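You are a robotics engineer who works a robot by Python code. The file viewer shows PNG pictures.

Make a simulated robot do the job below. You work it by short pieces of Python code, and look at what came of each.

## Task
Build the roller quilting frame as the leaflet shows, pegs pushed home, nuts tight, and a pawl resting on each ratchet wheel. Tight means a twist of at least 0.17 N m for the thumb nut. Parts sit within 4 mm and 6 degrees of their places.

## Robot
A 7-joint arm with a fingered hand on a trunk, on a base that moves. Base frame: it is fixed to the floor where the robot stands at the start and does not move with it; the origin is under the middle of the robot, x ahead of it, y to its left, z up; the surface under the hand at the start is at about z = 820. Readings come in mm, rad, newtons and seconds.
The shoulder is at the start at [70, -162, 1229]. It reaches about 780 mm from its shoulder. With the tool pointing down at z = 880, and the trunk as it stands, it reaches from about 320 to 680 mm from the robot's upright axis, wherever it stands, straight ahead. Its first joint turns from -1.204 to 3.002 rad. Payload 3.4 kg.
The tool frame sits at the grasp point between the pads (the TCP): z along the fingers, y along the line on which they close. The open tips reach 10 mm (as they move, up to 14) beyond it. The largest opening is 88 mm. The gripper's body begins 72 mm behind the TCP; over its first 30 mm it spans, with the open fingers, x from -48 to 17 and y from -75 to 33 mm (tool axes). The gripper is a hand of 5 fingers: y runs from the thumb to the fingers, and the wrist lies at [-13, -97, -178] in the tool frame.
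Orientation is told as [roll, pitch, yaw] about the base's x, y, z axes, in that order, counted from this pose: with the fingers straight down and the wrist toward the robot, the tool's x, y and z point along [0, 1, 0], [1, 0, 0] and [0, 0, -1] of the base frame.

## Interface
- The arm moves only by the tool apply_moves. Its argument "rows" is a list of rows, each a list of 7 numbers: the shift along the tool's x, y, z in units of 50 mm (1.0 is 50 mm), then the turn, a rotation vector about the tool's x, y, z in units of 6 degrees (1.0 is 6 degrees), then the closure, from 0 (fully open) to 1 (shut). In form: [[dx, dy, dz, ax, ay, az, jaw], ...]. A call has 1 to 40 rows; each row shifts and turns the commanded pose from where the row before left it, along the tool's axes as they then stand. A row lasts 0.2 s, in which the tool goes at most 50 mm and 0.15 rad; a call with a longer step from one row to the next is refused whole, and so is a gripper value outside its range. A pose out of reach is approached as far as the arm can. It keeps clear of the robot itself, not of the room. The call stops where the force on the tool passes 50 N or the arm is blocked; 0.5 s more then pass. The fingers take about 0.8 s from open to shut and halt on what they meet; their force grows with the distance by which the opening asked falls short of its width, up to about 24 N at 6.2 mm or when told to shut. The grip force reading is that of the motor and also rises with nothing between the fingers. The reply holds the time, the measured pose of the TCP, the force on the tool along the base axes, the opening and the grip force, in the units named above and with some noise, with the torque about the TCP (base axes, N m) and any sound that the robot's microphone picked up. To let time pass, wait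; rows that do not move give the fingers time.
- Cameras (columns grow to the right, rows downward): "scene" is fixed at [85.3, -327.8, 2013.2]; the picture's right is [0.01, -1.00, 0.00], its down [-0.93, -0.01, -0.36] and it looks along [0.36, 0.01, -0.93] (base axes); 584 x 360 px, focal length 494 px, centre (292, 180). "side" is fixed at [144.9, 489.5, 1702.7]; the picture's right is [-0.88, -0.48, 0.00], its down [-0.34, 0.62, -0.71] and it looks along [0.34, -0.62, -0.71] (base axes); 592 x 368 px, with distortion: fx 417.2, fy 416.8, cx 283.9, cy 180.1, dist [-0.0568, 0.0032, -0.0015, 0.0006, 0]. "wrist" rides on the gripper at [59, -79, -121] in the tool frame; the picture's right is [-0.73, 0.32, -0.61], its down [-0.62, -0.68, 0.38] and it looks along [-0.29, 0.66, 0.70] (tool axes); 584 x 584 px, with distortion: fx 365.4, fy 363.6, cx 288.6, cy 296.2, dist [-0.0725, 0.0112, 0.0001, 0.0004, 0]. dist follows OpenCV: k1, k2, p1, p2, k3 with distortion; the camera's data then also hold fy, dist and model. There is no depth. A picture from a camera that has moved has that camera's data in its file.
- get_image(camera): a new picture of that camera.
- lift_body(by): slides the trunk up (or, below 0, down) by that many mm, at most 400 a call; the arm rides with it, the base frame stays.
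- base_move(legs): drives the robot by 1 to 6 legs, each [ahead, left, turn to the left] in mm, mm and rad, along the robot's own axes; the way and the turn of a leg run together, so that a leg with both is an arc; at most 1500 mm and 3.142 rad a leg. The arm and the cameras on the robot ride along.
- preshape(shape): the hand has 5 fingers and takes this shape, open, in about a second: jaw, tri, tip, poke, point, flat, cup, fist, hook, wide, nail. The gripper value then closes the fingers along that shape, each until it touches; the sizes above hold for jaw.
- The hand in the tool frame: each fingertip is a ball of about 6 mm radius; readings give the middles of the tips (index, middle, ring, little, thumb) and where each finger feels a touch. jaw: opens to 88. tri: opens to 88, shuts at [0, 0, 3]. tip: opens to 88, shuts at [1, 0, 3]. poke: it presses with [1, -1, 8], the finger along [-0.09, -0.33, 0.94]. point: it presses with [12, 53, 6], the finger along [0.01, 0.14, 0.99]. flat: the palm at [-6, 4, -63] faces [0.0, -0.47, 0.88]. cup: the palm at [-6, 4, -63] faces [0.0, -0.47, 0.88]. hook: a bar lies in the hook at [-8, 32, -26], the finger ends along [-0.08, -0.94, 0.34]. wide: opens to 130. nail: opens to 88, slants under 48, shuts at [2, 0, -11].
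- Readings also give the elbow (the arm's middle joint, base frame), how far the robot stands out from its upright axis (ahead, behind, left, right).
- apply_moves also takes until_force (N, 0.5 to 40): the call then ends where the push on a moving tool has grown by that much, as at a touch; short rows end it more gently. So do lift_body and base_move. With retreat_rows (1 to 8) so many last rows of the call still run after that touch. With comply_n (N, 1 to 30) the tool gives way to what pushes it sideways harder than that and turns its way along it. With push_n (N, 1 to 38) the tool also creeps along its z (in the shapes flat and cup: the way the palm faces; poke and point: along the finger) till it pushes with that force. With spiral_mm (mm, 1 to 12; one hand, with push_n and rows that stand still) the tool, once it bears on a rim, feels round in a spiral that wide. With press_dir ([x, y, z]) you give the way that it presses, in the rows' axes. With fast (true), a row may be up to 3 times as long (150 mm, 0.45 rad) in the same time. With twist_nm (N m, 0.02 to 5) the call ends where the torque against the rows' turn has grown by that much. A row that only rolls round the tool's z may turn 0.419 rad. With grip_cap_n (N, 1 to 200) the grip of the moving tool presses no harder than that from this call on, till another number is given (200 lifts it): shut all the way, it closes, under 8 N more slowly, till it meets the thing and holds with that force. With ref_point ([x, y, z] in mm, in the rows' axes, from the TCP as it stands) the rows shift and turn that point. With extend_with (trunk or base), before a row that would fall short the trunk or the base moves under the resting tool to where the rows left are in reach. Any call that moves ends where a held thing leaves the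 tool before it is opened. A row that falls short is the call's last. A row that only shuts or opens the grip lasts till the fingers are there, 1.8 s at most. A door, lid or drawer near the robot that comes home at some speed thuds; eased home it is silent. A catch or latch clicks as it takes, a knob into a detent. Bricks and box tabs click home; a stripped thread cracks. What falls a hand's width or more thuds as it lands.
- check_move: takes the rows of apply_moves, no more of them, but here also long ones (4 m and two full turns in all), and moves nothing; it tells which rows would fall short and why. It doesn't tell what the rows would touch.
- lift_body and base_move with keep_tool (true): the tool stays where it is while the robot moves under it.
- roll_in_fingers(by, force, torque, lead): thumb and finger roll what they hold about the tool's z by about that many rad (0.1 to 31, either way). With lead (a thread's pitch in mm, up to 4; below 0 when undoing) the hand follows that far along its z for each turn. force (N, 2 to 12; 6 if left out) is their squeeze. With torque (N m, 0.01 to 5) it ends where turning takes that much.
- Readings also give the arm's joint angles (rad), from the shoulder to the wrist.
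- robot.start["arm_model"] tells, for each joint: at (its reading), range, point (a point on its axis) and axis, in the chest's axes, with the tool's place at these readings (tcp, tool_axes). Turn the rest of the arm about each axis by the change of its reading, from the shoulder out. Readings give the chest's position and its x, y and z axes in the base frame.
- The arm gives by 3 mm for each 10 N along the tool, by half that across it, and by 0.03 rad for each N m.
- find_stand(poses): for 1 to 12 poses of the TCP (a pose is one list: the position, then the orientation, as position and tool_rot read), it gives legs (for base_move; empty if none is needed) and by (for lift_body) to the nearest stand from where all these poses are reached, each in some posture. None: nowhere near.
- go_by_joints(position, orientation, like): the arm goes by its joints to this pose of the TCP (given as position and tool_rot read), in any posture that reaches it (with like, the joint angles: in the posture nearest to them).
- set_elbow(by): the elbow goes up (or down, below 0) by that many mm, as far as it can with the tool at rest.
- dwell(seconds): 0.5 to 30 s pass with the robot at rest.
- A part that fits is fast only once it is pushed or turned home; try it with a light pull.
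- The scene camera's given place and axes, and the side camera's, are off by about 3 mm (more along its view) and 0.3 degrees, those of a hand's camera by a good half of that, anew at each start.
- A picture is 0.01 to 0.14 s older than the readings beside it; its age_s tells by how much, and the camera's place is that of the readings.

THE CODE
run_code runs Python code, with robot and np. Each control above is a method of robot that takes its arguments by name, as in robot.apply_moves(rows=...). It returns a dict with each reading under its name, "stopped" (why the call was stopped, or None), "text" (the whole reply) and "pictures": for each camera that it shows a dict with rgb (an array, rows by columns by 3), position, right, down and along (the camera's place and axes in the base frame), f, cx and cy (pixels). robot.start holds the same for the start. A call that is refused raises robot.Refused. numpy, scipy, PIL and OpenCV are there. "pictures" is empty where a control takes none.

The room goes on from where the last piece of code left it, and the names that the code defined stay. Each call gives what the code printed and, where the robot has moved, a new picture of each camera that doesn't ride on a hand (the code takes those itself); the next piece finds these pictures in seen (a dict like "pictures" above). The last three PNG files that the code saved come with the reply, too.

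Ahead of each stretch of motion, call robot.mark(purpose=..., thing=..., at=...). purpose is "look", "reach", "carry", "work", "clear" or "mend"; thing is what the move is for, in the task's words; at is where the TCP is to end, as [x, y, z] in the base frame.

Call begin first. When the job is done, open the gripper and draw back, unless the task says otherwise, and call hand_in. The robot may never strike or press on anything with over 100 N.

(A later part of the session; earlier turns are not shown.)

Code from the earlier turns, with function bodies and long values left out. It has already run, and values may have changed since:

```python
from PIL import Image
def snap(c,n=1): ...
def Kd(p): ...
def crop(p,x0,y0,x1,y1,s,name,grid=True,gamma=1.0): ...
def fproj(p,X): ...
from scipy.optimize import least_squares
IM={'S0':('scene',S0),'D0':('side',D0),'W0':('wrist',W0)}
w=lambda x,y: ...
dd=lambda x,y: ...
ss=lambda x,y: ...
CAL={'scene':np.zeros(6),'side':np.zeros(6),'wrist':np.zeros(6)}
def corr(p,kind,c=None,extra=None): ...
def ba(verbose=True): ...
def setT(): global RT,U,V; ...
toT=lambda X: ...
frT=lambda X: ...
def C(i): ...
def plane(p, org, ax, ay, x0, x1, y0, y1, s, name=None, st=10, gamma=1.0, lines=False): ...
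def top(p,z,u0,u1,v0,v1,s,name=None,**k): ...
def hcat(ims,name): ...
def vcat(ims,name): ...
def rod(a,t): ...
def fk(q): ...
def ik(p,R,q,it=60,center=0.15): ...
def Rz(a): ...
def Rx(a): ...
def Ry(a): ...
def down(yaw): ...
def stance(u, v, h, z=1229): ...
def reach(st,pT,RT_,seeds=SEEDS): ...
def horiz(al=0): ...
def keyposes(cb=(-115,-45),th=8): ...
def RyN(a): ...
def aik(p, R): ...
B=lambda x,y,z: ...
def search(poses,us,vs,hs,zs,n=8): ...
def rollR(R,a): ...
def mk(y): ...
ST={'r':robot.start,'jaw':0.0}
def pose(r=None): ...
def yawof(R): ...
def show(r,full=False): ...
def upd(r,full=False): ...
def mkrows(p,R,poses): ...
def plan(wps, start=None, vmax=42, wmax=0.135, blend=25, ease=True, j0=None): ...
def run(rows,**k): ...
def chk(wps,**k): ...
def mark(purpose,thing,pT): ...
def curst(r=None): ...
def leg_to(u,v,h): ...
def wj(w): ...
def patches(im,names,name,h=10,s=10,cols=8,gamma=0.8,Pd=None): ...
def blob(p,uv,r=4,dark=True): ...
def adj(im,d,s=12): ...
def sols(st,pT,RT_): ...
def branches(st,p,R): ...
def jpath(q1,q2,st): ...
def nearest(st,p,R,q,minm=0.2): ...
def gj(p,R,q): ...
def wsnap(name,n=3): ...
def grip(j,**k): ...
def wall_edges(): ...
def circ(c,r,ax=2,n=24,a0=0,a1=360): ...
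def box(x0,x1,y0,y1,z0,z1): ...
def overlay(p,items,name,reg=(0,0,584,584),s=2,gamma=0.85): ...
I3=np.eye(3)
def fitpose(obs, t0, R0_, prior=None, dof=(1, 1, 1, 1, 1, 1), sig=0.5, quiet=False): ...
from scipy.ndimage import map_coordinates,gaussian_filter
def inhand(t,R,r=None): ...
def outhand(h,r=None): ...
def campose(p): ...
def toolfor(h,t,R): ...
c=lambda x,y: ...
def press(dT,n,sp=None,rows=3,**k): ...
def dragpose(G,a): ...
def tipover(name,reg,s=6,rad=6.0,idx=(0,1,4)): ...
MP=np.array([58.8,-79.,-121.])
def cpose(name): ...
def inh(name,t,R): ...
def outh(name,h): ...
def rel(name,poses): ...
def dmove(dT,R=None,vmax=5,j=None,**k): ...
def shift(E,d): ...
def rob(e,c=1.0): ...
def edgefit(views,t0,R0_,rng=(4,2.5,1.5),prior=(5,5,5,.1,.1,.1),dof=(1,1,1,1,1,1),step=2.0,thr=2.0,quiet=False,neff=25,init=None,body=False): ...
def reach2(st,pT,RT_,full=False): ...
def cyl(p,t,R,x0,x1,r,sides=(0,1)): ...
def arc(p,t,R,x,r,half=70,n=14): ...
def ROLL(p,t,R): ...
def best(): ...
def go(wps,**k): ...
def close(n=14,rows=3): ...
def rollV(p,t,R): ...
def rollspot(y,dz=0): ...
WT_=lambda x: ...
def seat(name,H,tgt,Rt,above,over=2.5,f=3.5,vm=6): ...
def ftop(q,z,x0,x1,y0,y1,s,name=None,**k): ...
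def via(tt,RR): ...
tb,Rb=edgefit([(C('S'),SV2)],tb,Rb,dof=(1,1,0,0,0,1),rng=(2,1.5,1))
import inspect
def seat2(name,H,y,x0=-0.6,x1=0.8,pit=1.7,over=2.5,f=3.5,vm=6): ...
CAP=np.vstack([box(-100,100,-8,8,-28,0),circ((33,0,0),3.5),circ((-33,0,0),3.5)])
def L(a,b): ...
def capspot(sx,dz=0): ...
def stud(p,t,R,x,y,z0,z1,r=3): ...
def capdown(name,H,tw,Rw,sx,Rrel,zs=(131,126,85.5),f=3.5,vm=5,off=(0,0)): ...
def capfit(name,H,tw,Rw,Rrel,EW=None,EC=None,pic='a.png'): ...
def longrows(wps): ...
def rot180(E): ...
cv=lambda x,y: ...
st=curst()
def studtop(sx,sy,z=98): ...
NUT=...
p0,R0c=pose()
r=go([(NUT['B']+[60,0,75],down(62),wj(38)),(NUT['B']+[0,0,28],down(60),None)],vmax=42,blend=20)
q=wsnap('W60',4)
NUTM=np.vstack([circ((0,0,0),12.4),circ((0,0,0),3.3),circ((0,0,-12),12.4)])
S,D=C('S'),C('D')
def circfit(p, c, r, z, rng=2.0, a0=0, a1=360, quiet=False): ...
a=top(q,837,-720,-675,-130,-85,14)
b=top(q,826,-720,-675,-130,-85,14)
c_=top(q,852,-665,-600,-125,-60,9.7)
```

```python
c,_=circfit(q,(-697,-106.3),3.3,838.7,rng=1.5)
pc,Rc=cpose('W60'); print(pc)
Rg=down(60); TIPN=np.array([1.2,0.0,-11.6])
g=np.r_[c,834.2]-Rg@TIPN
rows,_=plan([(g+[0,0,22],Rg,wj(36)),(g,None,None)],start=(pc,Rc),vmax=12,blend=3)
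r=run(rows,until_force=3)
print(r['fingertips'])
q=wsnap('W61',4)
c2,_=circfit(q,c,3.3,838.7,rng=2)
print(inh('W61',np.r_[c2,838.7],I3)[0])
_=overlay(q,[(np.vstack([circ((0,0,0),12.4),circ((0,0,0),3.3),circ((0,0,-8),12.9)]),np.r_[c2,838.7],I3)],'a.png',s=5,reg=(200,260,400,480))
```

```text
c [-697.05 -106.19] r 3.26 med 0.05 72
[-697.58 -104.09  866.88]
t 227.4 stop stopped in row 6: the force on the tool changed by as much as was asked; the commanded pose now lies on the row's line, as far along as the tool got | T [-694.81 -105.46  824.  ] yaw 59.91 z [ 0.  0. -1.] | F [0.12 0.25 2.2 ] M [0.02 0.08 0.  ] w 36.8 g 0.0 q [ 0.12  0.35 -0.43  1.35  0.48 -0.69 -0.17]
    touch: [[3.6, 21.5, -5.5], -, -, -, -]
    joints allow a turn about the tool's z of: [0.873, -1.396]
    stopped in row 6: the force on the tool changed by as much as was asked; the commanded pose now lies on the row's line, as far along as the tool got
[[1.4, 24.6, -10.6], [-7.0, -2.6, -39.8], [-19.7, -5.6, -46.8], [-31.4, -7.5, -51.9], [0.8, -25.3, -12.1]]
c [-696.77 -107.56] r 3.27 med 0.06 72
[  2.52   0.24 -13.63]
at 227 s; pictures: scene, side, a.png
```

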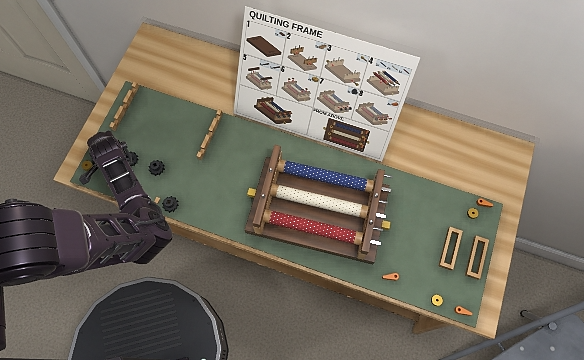

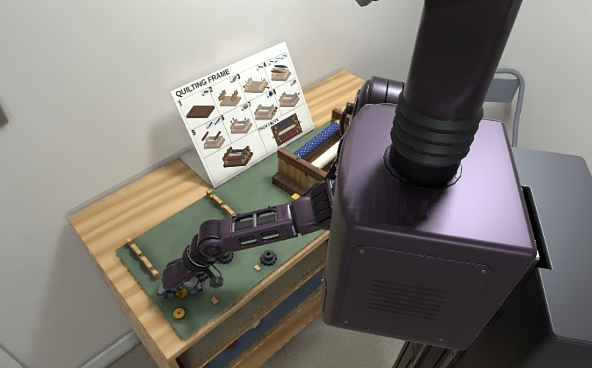

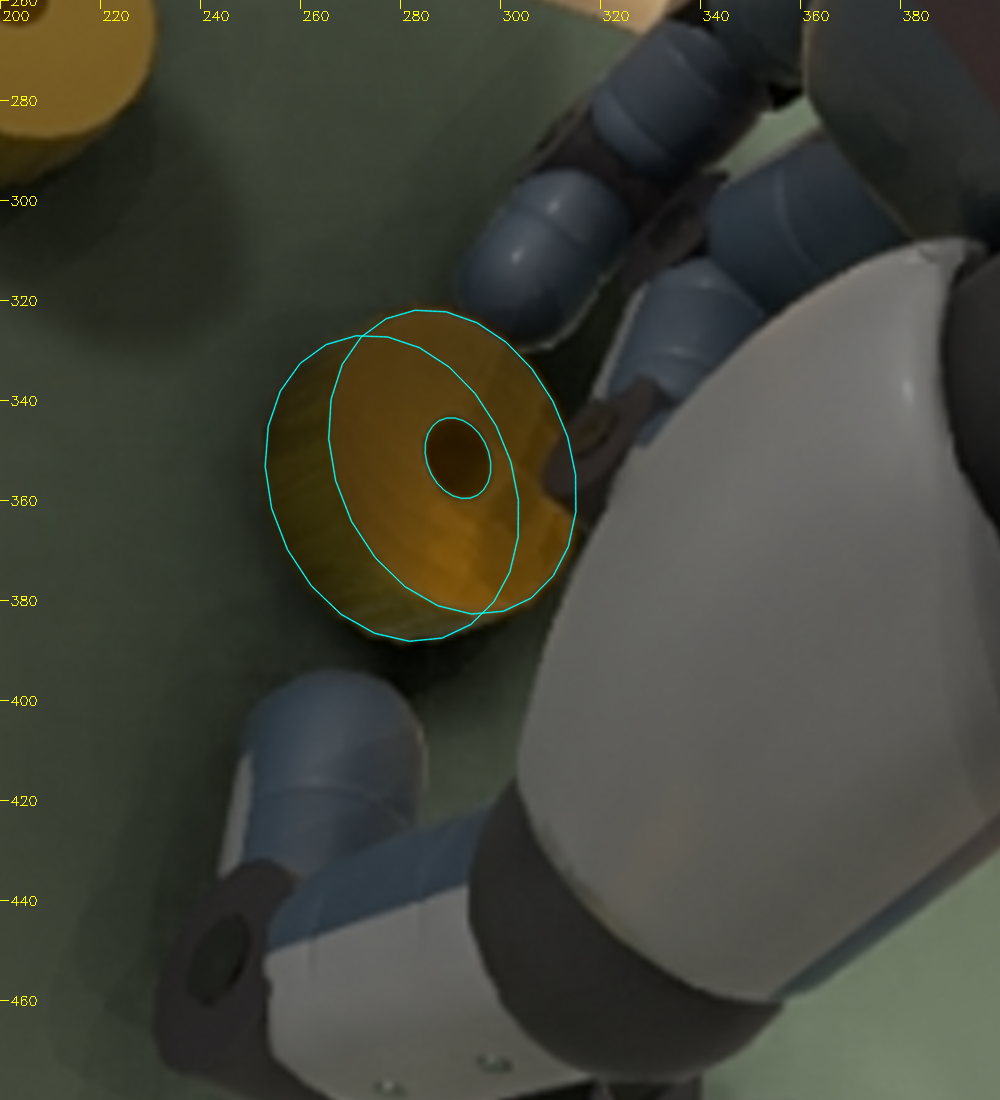

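```python
def tipov(name,pic,reg=(200,260,400,480),s=5,extra=[],dz=(0,)):
    q=C(name); pc,Rc=cpose(name); ft=np.array(IM[name][1]['r']['fingertips']); its=list(extra)
    cam=toT(q['position'])
    for d,col in zip(dz,[(0,255,255),(255,255,0),(255,0,255)]):
      for i in (0,4):
        X=pc+Rc@(ft[i]+[0,0,d]); n=(cam-X)/np.linalg.norm(cam-X); a=np.cross(n,[0,0,1]); a/=np.linalg.norm(a); Rm=np.c_[a,np.cross(n,a),n]
        its.append((circ((0,0,0),6),X,Rm,col))
    return overlay(q,its,pic,s=s,reg=reg)
a=tipov('W61',None,dz=(0,3.5)); b=tipov('W60',None,dz=(0,3.5)); c_=tipov('W46',None,dz=(0,3.5))
hcat([a,b],'a.png'); hcat([c_,tipov('W41',None,dz=(0,3.5))],'b.png')
print(MP, IM['W61'][1]['position'], IM['W61'][1]['r']['position'], toT(C('W61')['position'])-toT(IM['W61'][1]['position']))
print(CAL)
```

```text
[  58.8  -79.  -121. ] [493.  158.9 946. ] [591.2, 165.3, 824.0] [ 0.53 -0.4   0.3 ]
{'scene': array([ 1.91,  1.15, -3.48,  0.01,  0.  ,  0.  ]), 'side': array([-0.14,  0.09,  3.58,  0.  , -0.  , -0.  ]), 'wrist': array([-0.09,  0.29, -0.67,  0.  , -0.  ,  0.  ])}
at 227 s; pictures: none, as the robot has not moved
```

View a.png

```text
The path a.png is not an absolute path, it should start with `/`. Maybe you meant /a.png?
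```

```python
import os; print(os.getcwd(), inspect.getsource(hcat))
Image.fromarray(np.hstack([a,b])).save('t1.png'); Image.fromarray(np.hstack([c_,tipov('W41',None,dz=(0,3.5))])).save('t2.png')
```

```text
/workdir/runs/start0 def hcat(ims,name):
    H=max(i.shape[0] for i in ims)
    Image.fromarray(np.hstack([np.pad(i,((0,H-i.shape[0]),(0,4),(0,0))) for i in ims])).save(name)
at 227 s; pictures: t1.png, t2.png
```

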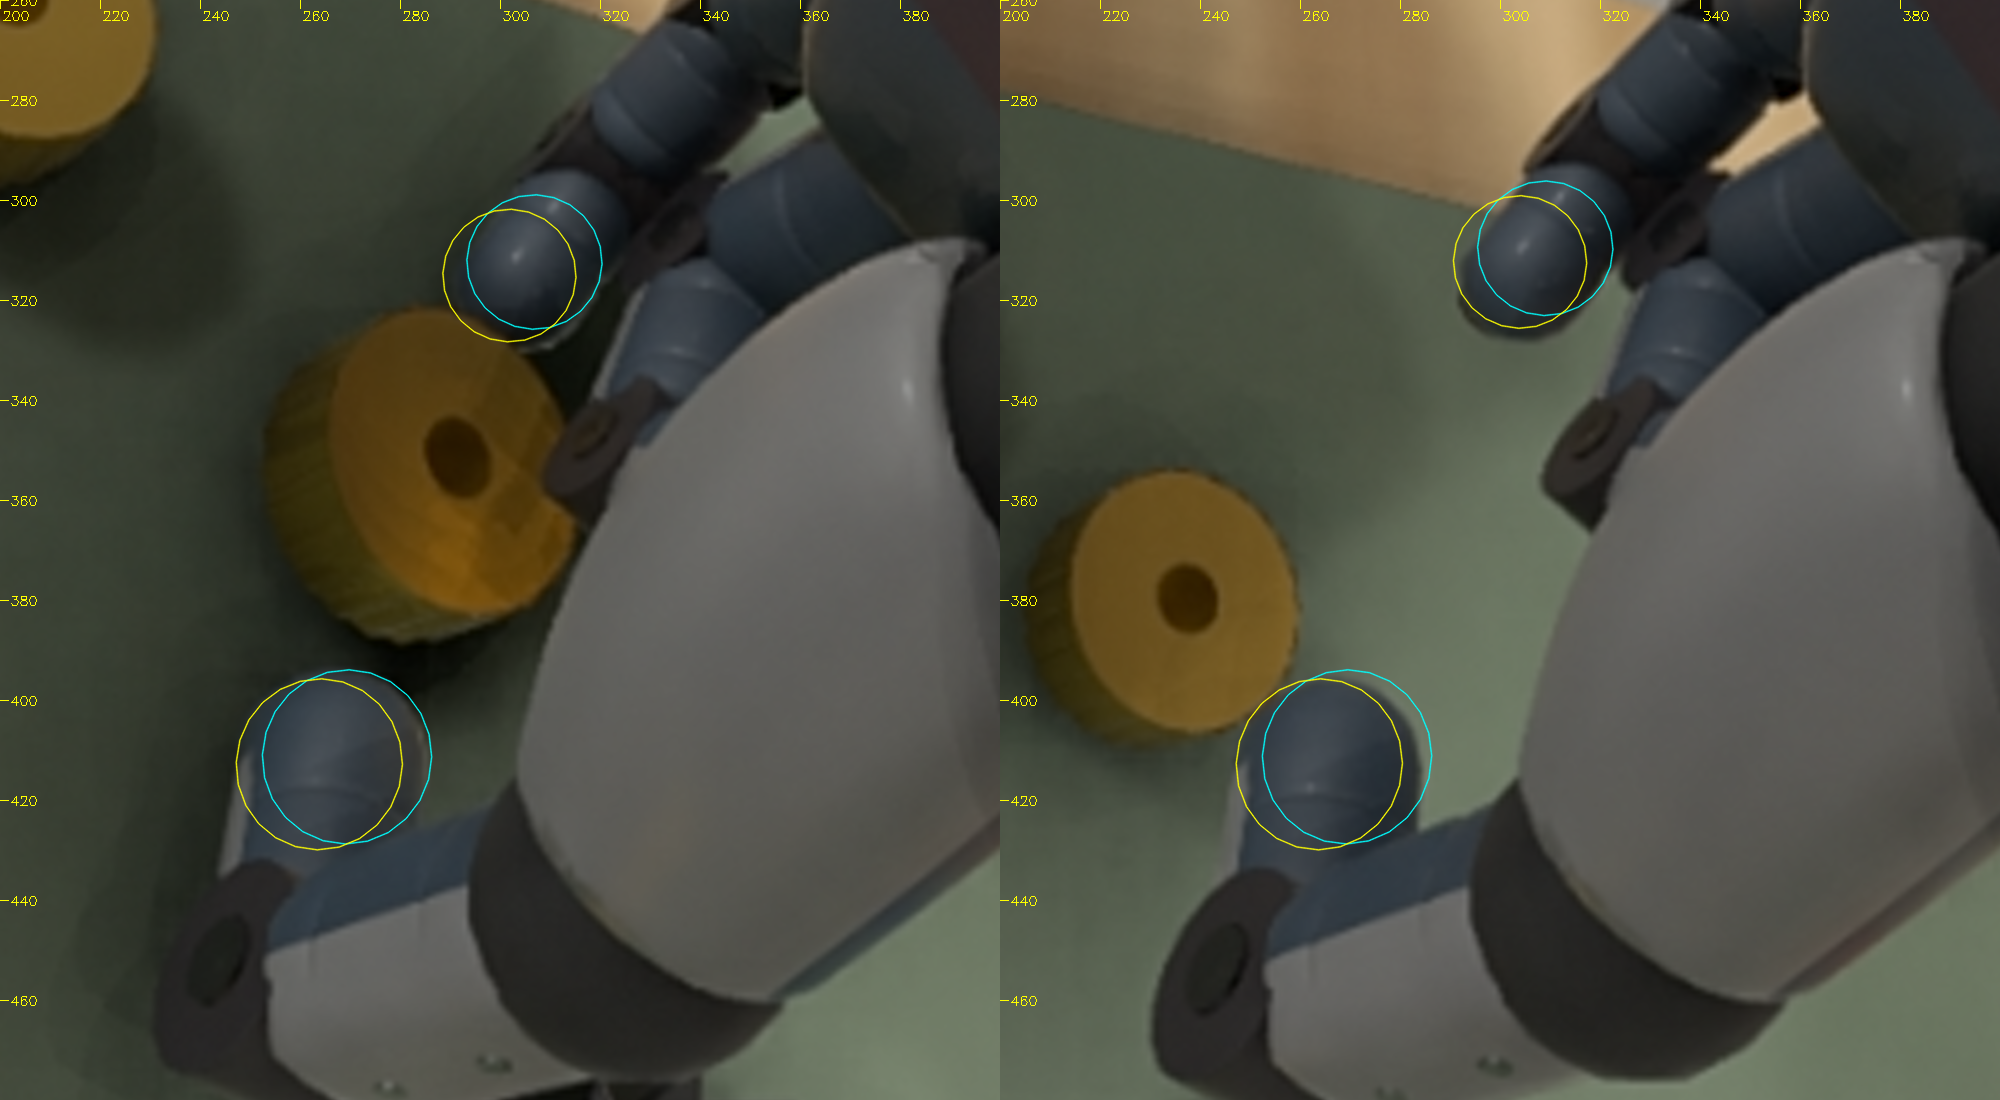

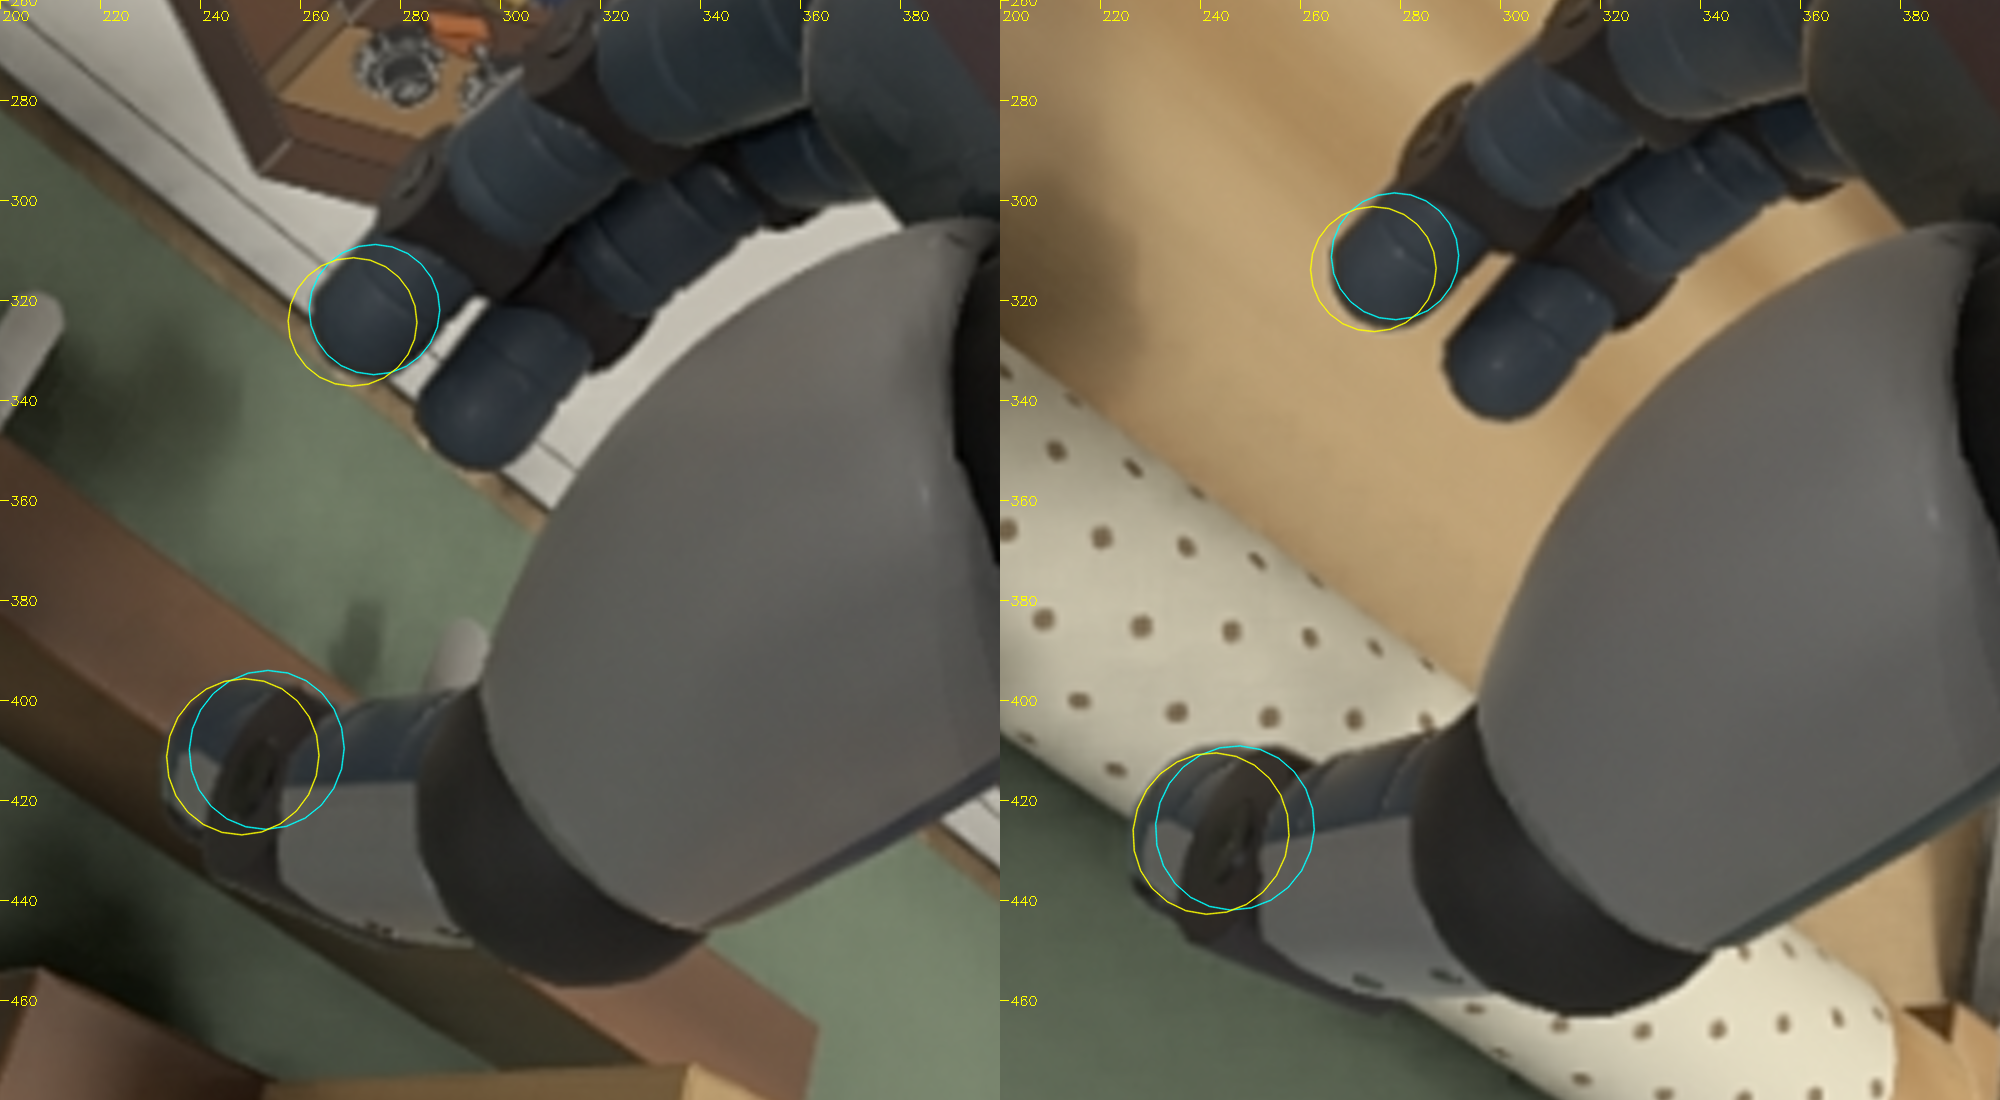

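```python
r=upd(robot.apply_moves(rows=[[1.3/50,0,-0.6/50,0,0,0,wj(31)],[0,0,0,0,0,0,1.0],[0,0,0,0,0,0,1.0]],grip_cap_n=7)); ST['jaw']=1
print(r['fingertips'])
q=wsnap('W62',4)
NUTV=np.vstack([circ((0,0,0),3.27,n=16)])
def nutedges(p,t,R,top=(200,360+20),bot=70):
    c=R.T@(toT(p['position'])-t); a=np.degrees(np.arctan2(c[1],c[0]))
    return np.vstack([circ((0,0,0),3.27,n=16),circ((0,0,0),12.4,n=20,a0=a-140,a1=a+20),circ((0,0,-8),12.9,n=12,a0=a-80,a1=a+20)])
NUTM=np.vstack([circ((0,0,0),12.4),circ((0,0,0),3.27),circ((0,0,-8),12.9)])
t=np.r_[c2,838.7]
_=overlay(q,[(NUTM,t,I3),(nutedges(q,t,I3),t,I3,(255,255,0))],'a.png',s=6,reg=(220,280,380,440))
```

```text
t 229.0 stop None | T [-695.49 -107.18  823.9 ] yaw 59.91 z [ 0.01  0.   -1.  ] | F [0.12 0.25 0.1 ] M [-0.01  0.02 -0.01] w 19.4 g 6.9 q [ 0.12  0.35 -0.43  1.35  0.48 -0.7  -0.17]
    mean force: [0.02, -0.28, 1.31]
    touch: [[2.6, 11.2, -10.9], -, -, -, [2.1, -12.3, -12.3]]
    joints allow a turn about the tool's z of: [0.873, -1.396]
[[2.0, 15.6, -10.4], [-7.0, -2.0, -49.1], [-20.9, -4.7, -54.2], [-30.6, -4.7, -59.0], [1.6, -16.4, -11.5]]
at 229 s; pictures: scene, side, a.png
```

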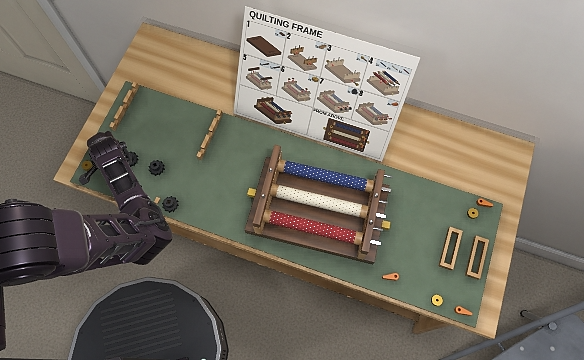

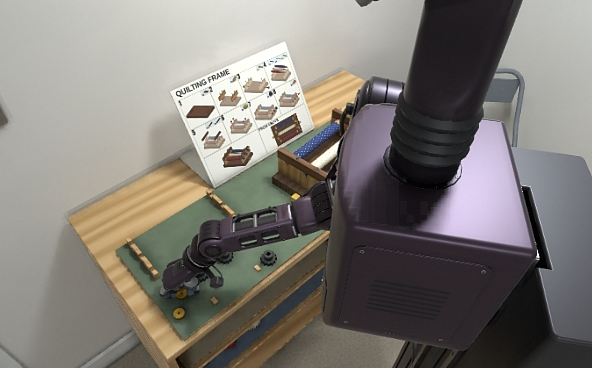

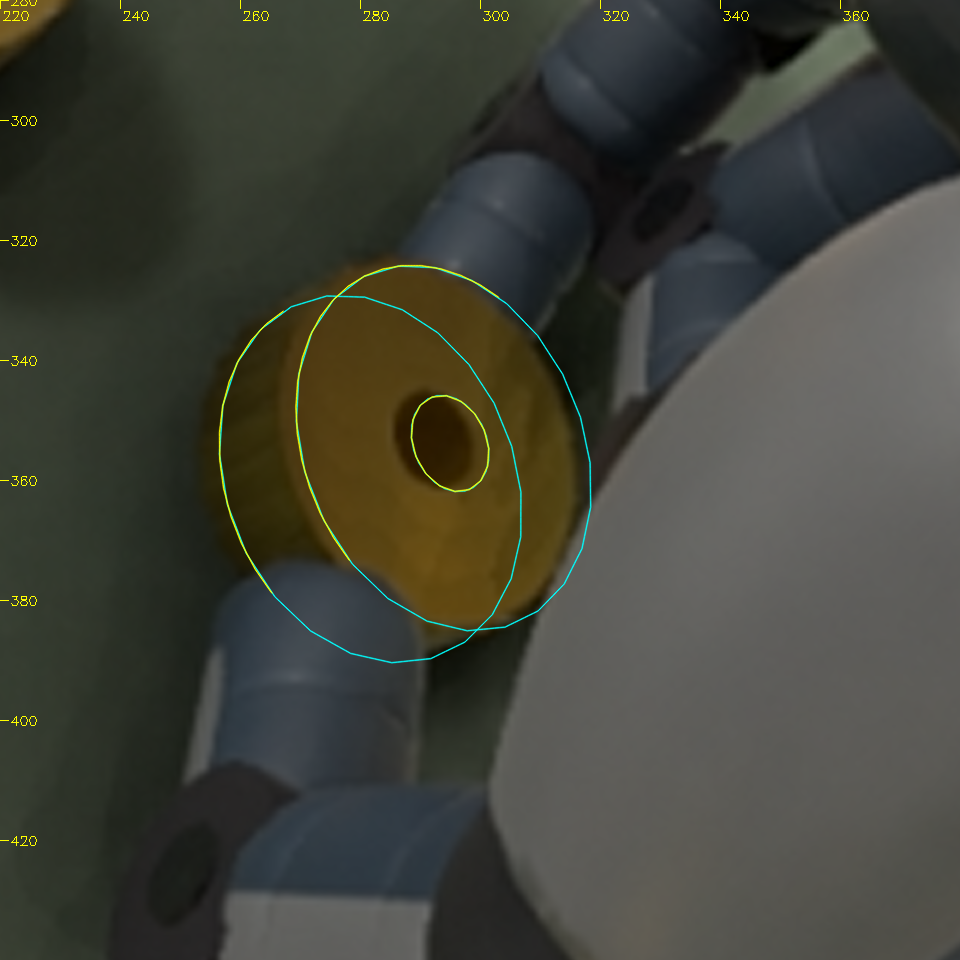

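```python
def nutE(p,t,R):
    c=R.T@(toT(p['position'])-t); a=np.degrees(np.arctan2(c[1],c[0]))
    return np.vstack([circ((0,0,0),3.27,n=16),circ((0,0,0),12.4,n=20,a0=a-190,a1=a+10),circ((0,0,-8),12.9,n=12,a0=a-80,a1=a+10)])
t,R=edgefit([(q,nutE(q,t,I3))],t,I3,rng=(5,3,1.5),step=0.8,dof=(1,1,0,0,0,0))
HN=inh('W62',t,I3); print(HN[0])
t_,R_=edgefit([(q,nutE(q,t,I3))],t,I3,rng=(2,1.5),step=0.8,dof=(1,1,1,1,1,0),prior=(3,3,3,.2,.2,.2)); print(inh('W62',t_,R_)[0])
Rp_=down(75); stT=studtop(-1,1)
pT=stT+[0,0,22]-Rp_@HN[0]
mark('carry','thumb nut',stT+[0,0,11]-Rp_@HN[0])
p0,R0c=pose()
r=go([(p0+[0,0,30],None,None),(p0+[60,15,100],None,None),(pT+[-60,-10,22],Rp_,None),(pT+[-8,-1,8],None,None),(pT,None,None)],vmax=40,blend=16)
print(r['fingertips'])
q=wsnap('W63',4)
t,R=outh('W63',HN)
_=overlay(q,[(NUTM,t,R),(CAP,capspot(-1),Rb@Rz(90),(255,255,0)),(np.vstack([stud(q,tb,Rb,-125,y,88,98) for y in(-33,33)]),tb,Rb,(255,255,0))],'a.png',s=4,reg=(40,220,440,520))
```

```text
t [-696.82 -108.93  838.7 ] rpy [0. 0. 0.] n 79 / 80 med 0.22 sd [0.07 0.06 0.   0.   0.   0.  ]
[  2.1   -0.46 -13.96]
t [-696.46 -109.63  839.63] rpy [-0.44 -0.8   0.  ] n 79 / 80 med 0.19 sd [0.32 0.57 0.77 0.63 1.07 0.  ]
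[  2.52  -1.13 -14.88]
t 233.3 stop None | T [-256.36  -33.86  961.2 ] yaw 74.87 z [ 0. -0. -1.] | F [-0.88 -0.52 -0.4 ] M [ 0.04 -0.04 -0.01] w 19.7 g 6.7 q [-0.51  1.06  0.38  1.05  1.96 -1.16 -1.65]
    touch: [[1.9, 11.7, -11.4], -, -, -, [2.1, -11.2, -12.4]]
    joints allow a turn about the tool's z of: [0.698, -0.349]
[[2.0, 15.6, -10.4], [-7.0, -2.0, -49.1], [-21.0, -4.1, -55.7], [-30.6, -4.7, -59.0], [1.6, -16.4, -11.5]]
at 233 s; pictures: scene, side, a.png
```

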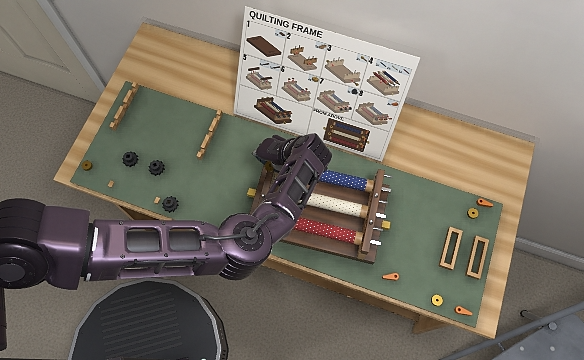

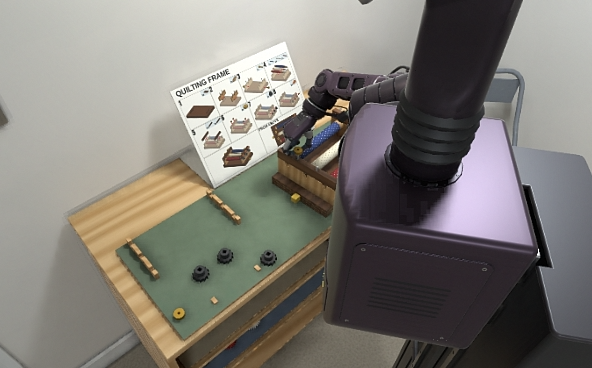

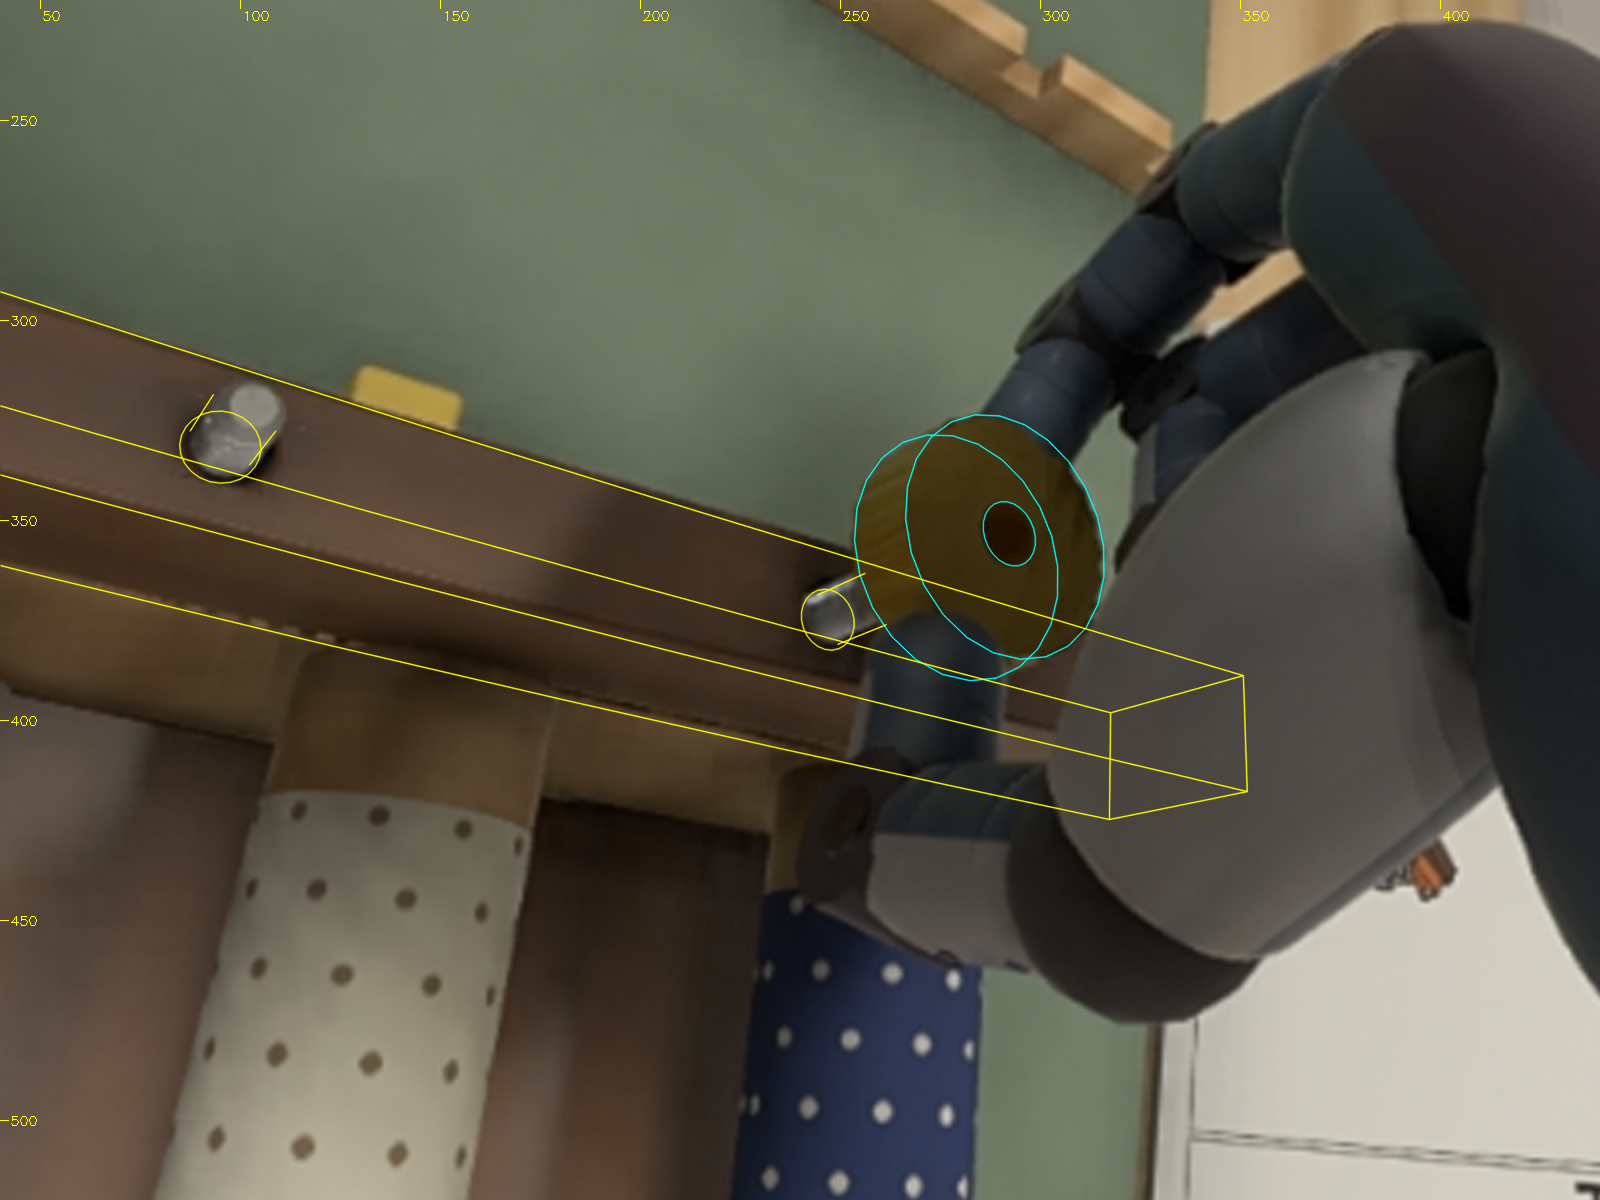

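```python
ES=np.vstack([L((-133,-55,88),(-133,30,88)),L((-117,-55,88),(-117,20,88)),L((-117,-55,60),(-117,-20,60)),L((-117,20,60),(-117,45,60)),L((-117,-50,0),(-117,-20,0)),L((-117,18,0),(-117,55,0)),
   stud(q,tb,Rb,-125,33,89,95),stud(q,tb,Rb,-125,-33,89,96)])
tw,Rw=edgefit([(q,ES)],tb,Rb,rng=(4,2.5,1.5),step=0.7,body=True,dof=(1,1,1,0,0,1),prior=(3,3,1.0,.1,.1,.02))
its=[(np.vstack([ES]+[circ((-125,y,88),3) for y in(-33,33)]+[circ((-125,y,98),2) for y in(-33,33)]),tw,Rw,(255,255,0)),(NUTM,t,R)]
a=overlay(q,its,None,s=14,reg=(70,300,130,360),gamma=0.6); b=overlay(q,its,None,s=8,reg=(220,305,330,410),gamma=0.6)
hcat([a,b],'a.png')
a=crop(q,70,300,130,360,14,None,gamma=0.6); b=crop(q,220,305,330,410,8,None,gamma=0.6)
hcat([a,b],'b.png')
print('stud in tool',inh('W63',tw+Rw@[-125,33,98],I3)[0])
```

```text
t [-130.16  -55.42  852.69] rpy [0.   0.   6.04] n 392 / 443 med 0.35 sd [0.17 0.25 0.49 0.   0.   0.09]
stud in tool [ 2.07 -0.66  9.14]
at 233 s; pictures: a.png, b.png
```

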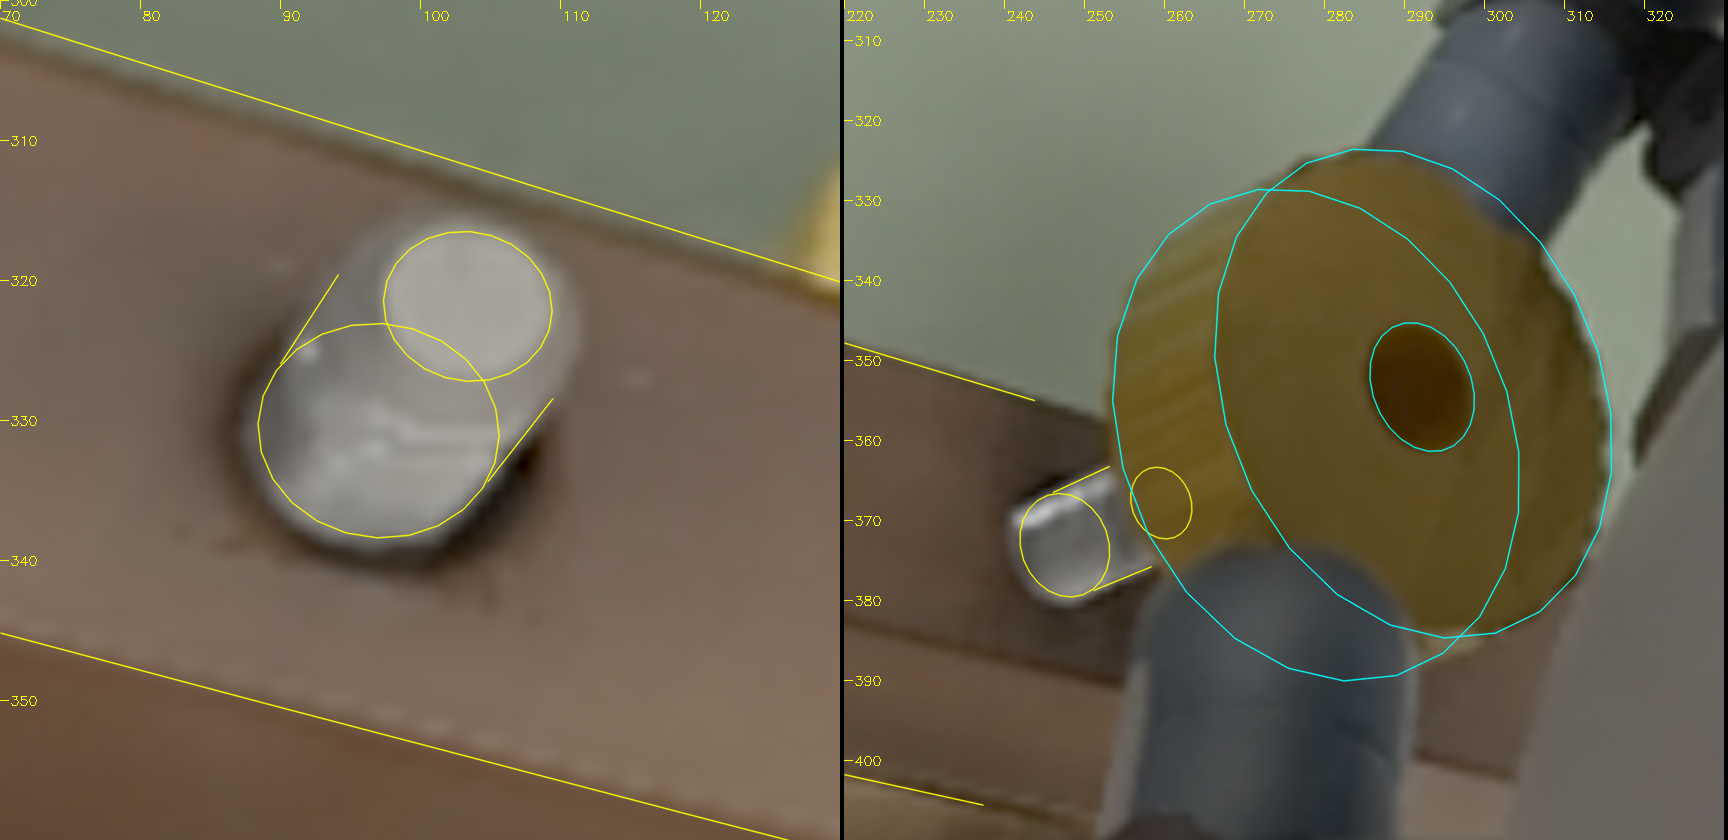

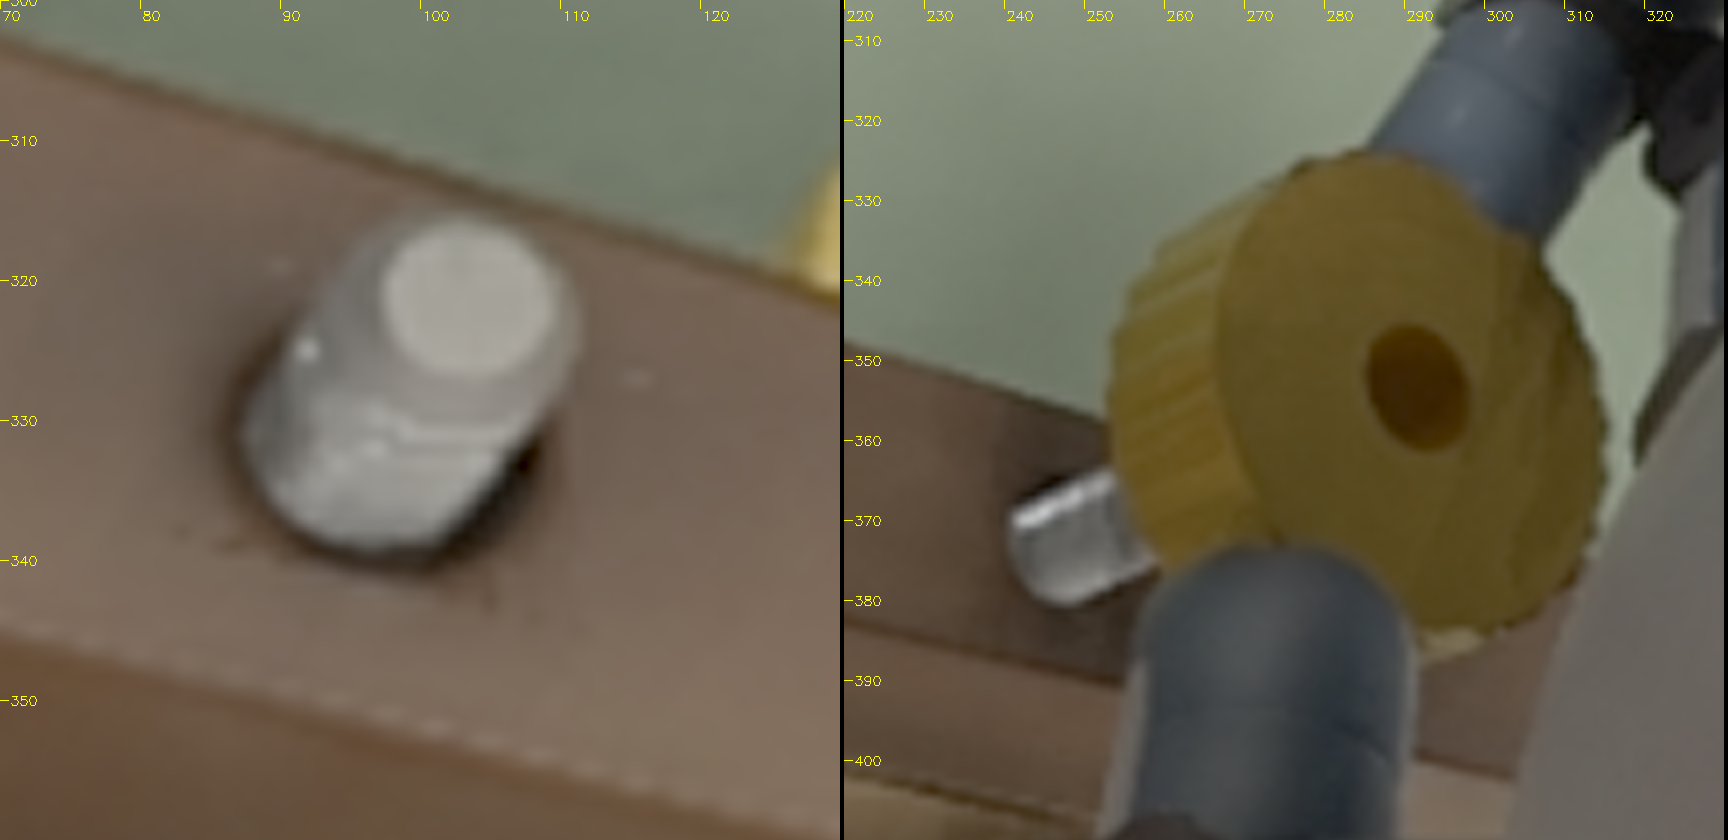

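```python
pc,Rc=cpose('W63'); z0=pose()[0][2]
rows=[[0,0,3/50,0,0,0,1.0]]*3+[[0,0,1.6/50,0,0,0,1.0]]*9
r=run(rows,until_force=3)
print('dz',z0-pose()[0][2])
q=wsnap('W64',4)
t,R=outh('W64',HN)
t,R=edgefit([(q,nutE(q,t,R))],t,R,rng=(3,2,1.5),step=0.8,dof=(1,1,1,1,1,0),prior=(1,1,1,.2,.2,.2)); print(inh('W64',t,R)[0], 'in frame',Rw.T@(t-tw))
its=[(np.vstack([ES]+[circ((-125,y,88),3) for y in(-33,33)]+[circ((-125,y,98),2) for y in(-33,33)]),tw,Rw,(255,255,0)),(NUTM,t,R)]
IM['D']=('side',snap('side',6)); D=C('D')
hcat([overlay(q,its,None,s=8,reg=(220,305,330,410),gamma=0.6),crop(D,280,135,320,175,21,None,gamma=0.8)],'a.png')
```

```text
t 235.1 stop stopped in row 7: the force on the tool changed by as much as was asked; the commanded pose now lies on the row's line, as far along as the tool got | T [-256.55  -33.61  948.  ] yaw 74.87 z [-0. -0. -1.] | F [-0.06 -0.44 -0.1 ] M [ 0.   -0.03 -0.01] w 18.2 g 7.3 q [-0.46  1.04  0.33  1.    1.94 -1.16 -1.68]
    touch: [[2.0, 9.7, -10.4], -, -, -, [2.2, -11.2, -10.6]]
    joints allow a turn about the tool's z of: [0.698, -0.349]
    stopped in row 7: the force on the tool changed by as much as was asked; the commanded pose now lies on the row's line, as far along as the tool got
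dz 13.200000000000045
t [-255.49  -36.64  962.25] rpy [ 0.12  2.03 15.08] n 80 / 80 med 0.30 sd [0.35 0.35 0.58 0.77 1.06 0.  ]
[  2.17  -1.86 -13.36] in frame [-122.66   31.86  109.56]
at 235 s; pictures: scene, side, a.png
```

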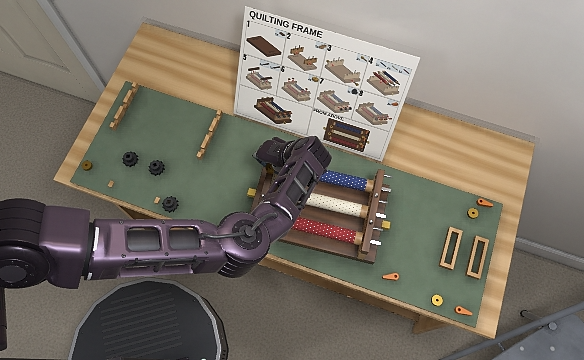

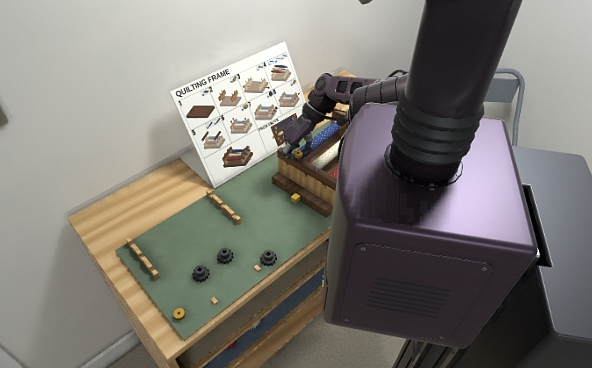

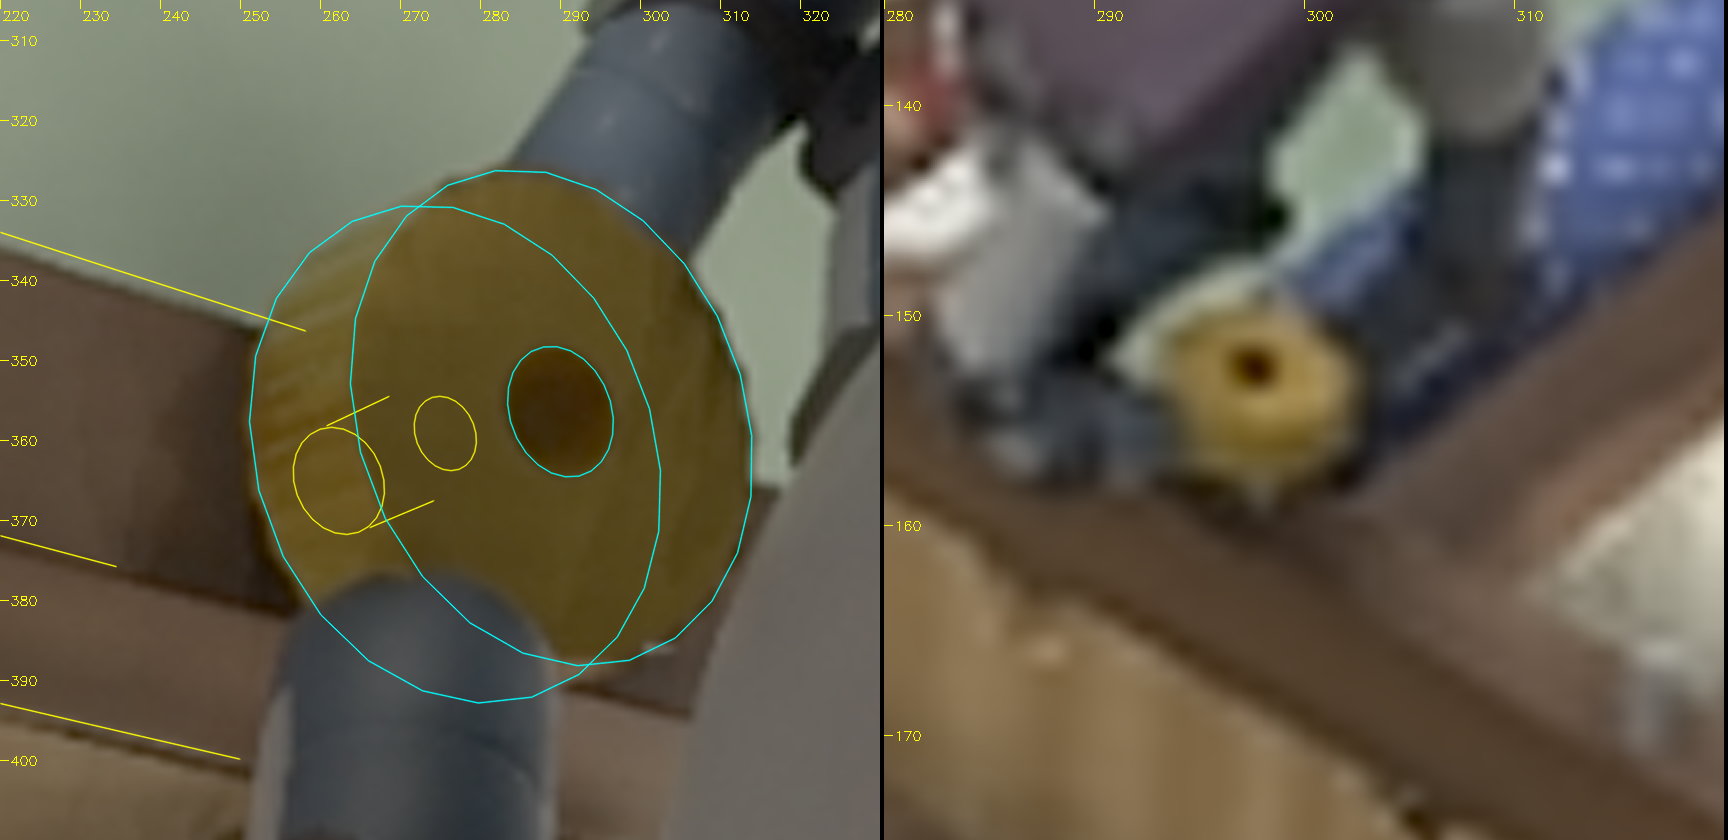

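```python
ES2=np.vstack([L((-133,-55,88),(-133,20,88)),L((-117,-55,88),(-117,20,88)),L((-117,-55,60),(-117,-20,60)),L((-117,-50,0),(-117,-20,0)),L((-117,18,0),(-117,50,0)),
   circ((-125,-33,98),2.1,n=12),stud(q,tw,Rw,-125,-33,89,96)])
for nm in ('W63','W64'):
    q=C(nm)
    tw_,Rw_=edgefit([(q,ES2)],tw,Rw,rng=(4,2.5,1.5),step=0.7,body=True,dof=(1,1,1,0,0,1),prior=(3,3,1.0,.1,.1,.003),quiet=True)
    t,R=outh(nm,HN)
    t,R=edgefit([(q,nutE(q,t,R))],t,R,rng=(3,2,1.5),step=0.8,dof=(1,1,1,1,1,0),prior=(1,1,1,.2,.2,.2),quiet=True)
    print(nm,inh(nm,t,R)[0],Rw_.T@(t-tw_),(Rw_.T@R)[:,2], inh(nm,tw_+Rw_@[-125,33,98],I3)[0])
print(ST['r']['fingertips'])
```

```text
W63 [  2.21  -0.64 -13.92] [-124.66   32.89  121.94] [-0.04  0.01  1.  ] [ 2.14 -0.26 10.02]
W64 [  2.17  -1.86 -13.36] [-123.14   32.63  110.35] [0.04 0.   1.  ] [ 2.45  0.   -1.01]
[[3.6, 14.0, -11.5], [-7.0, -2.0, -49.1], [-21.0, -4.1, -55.7], [-30.6, -4.7, -59.0], [1.7, -16.4, -10.9]]
at 235 s; pictures: none, as the robot has not moved
```

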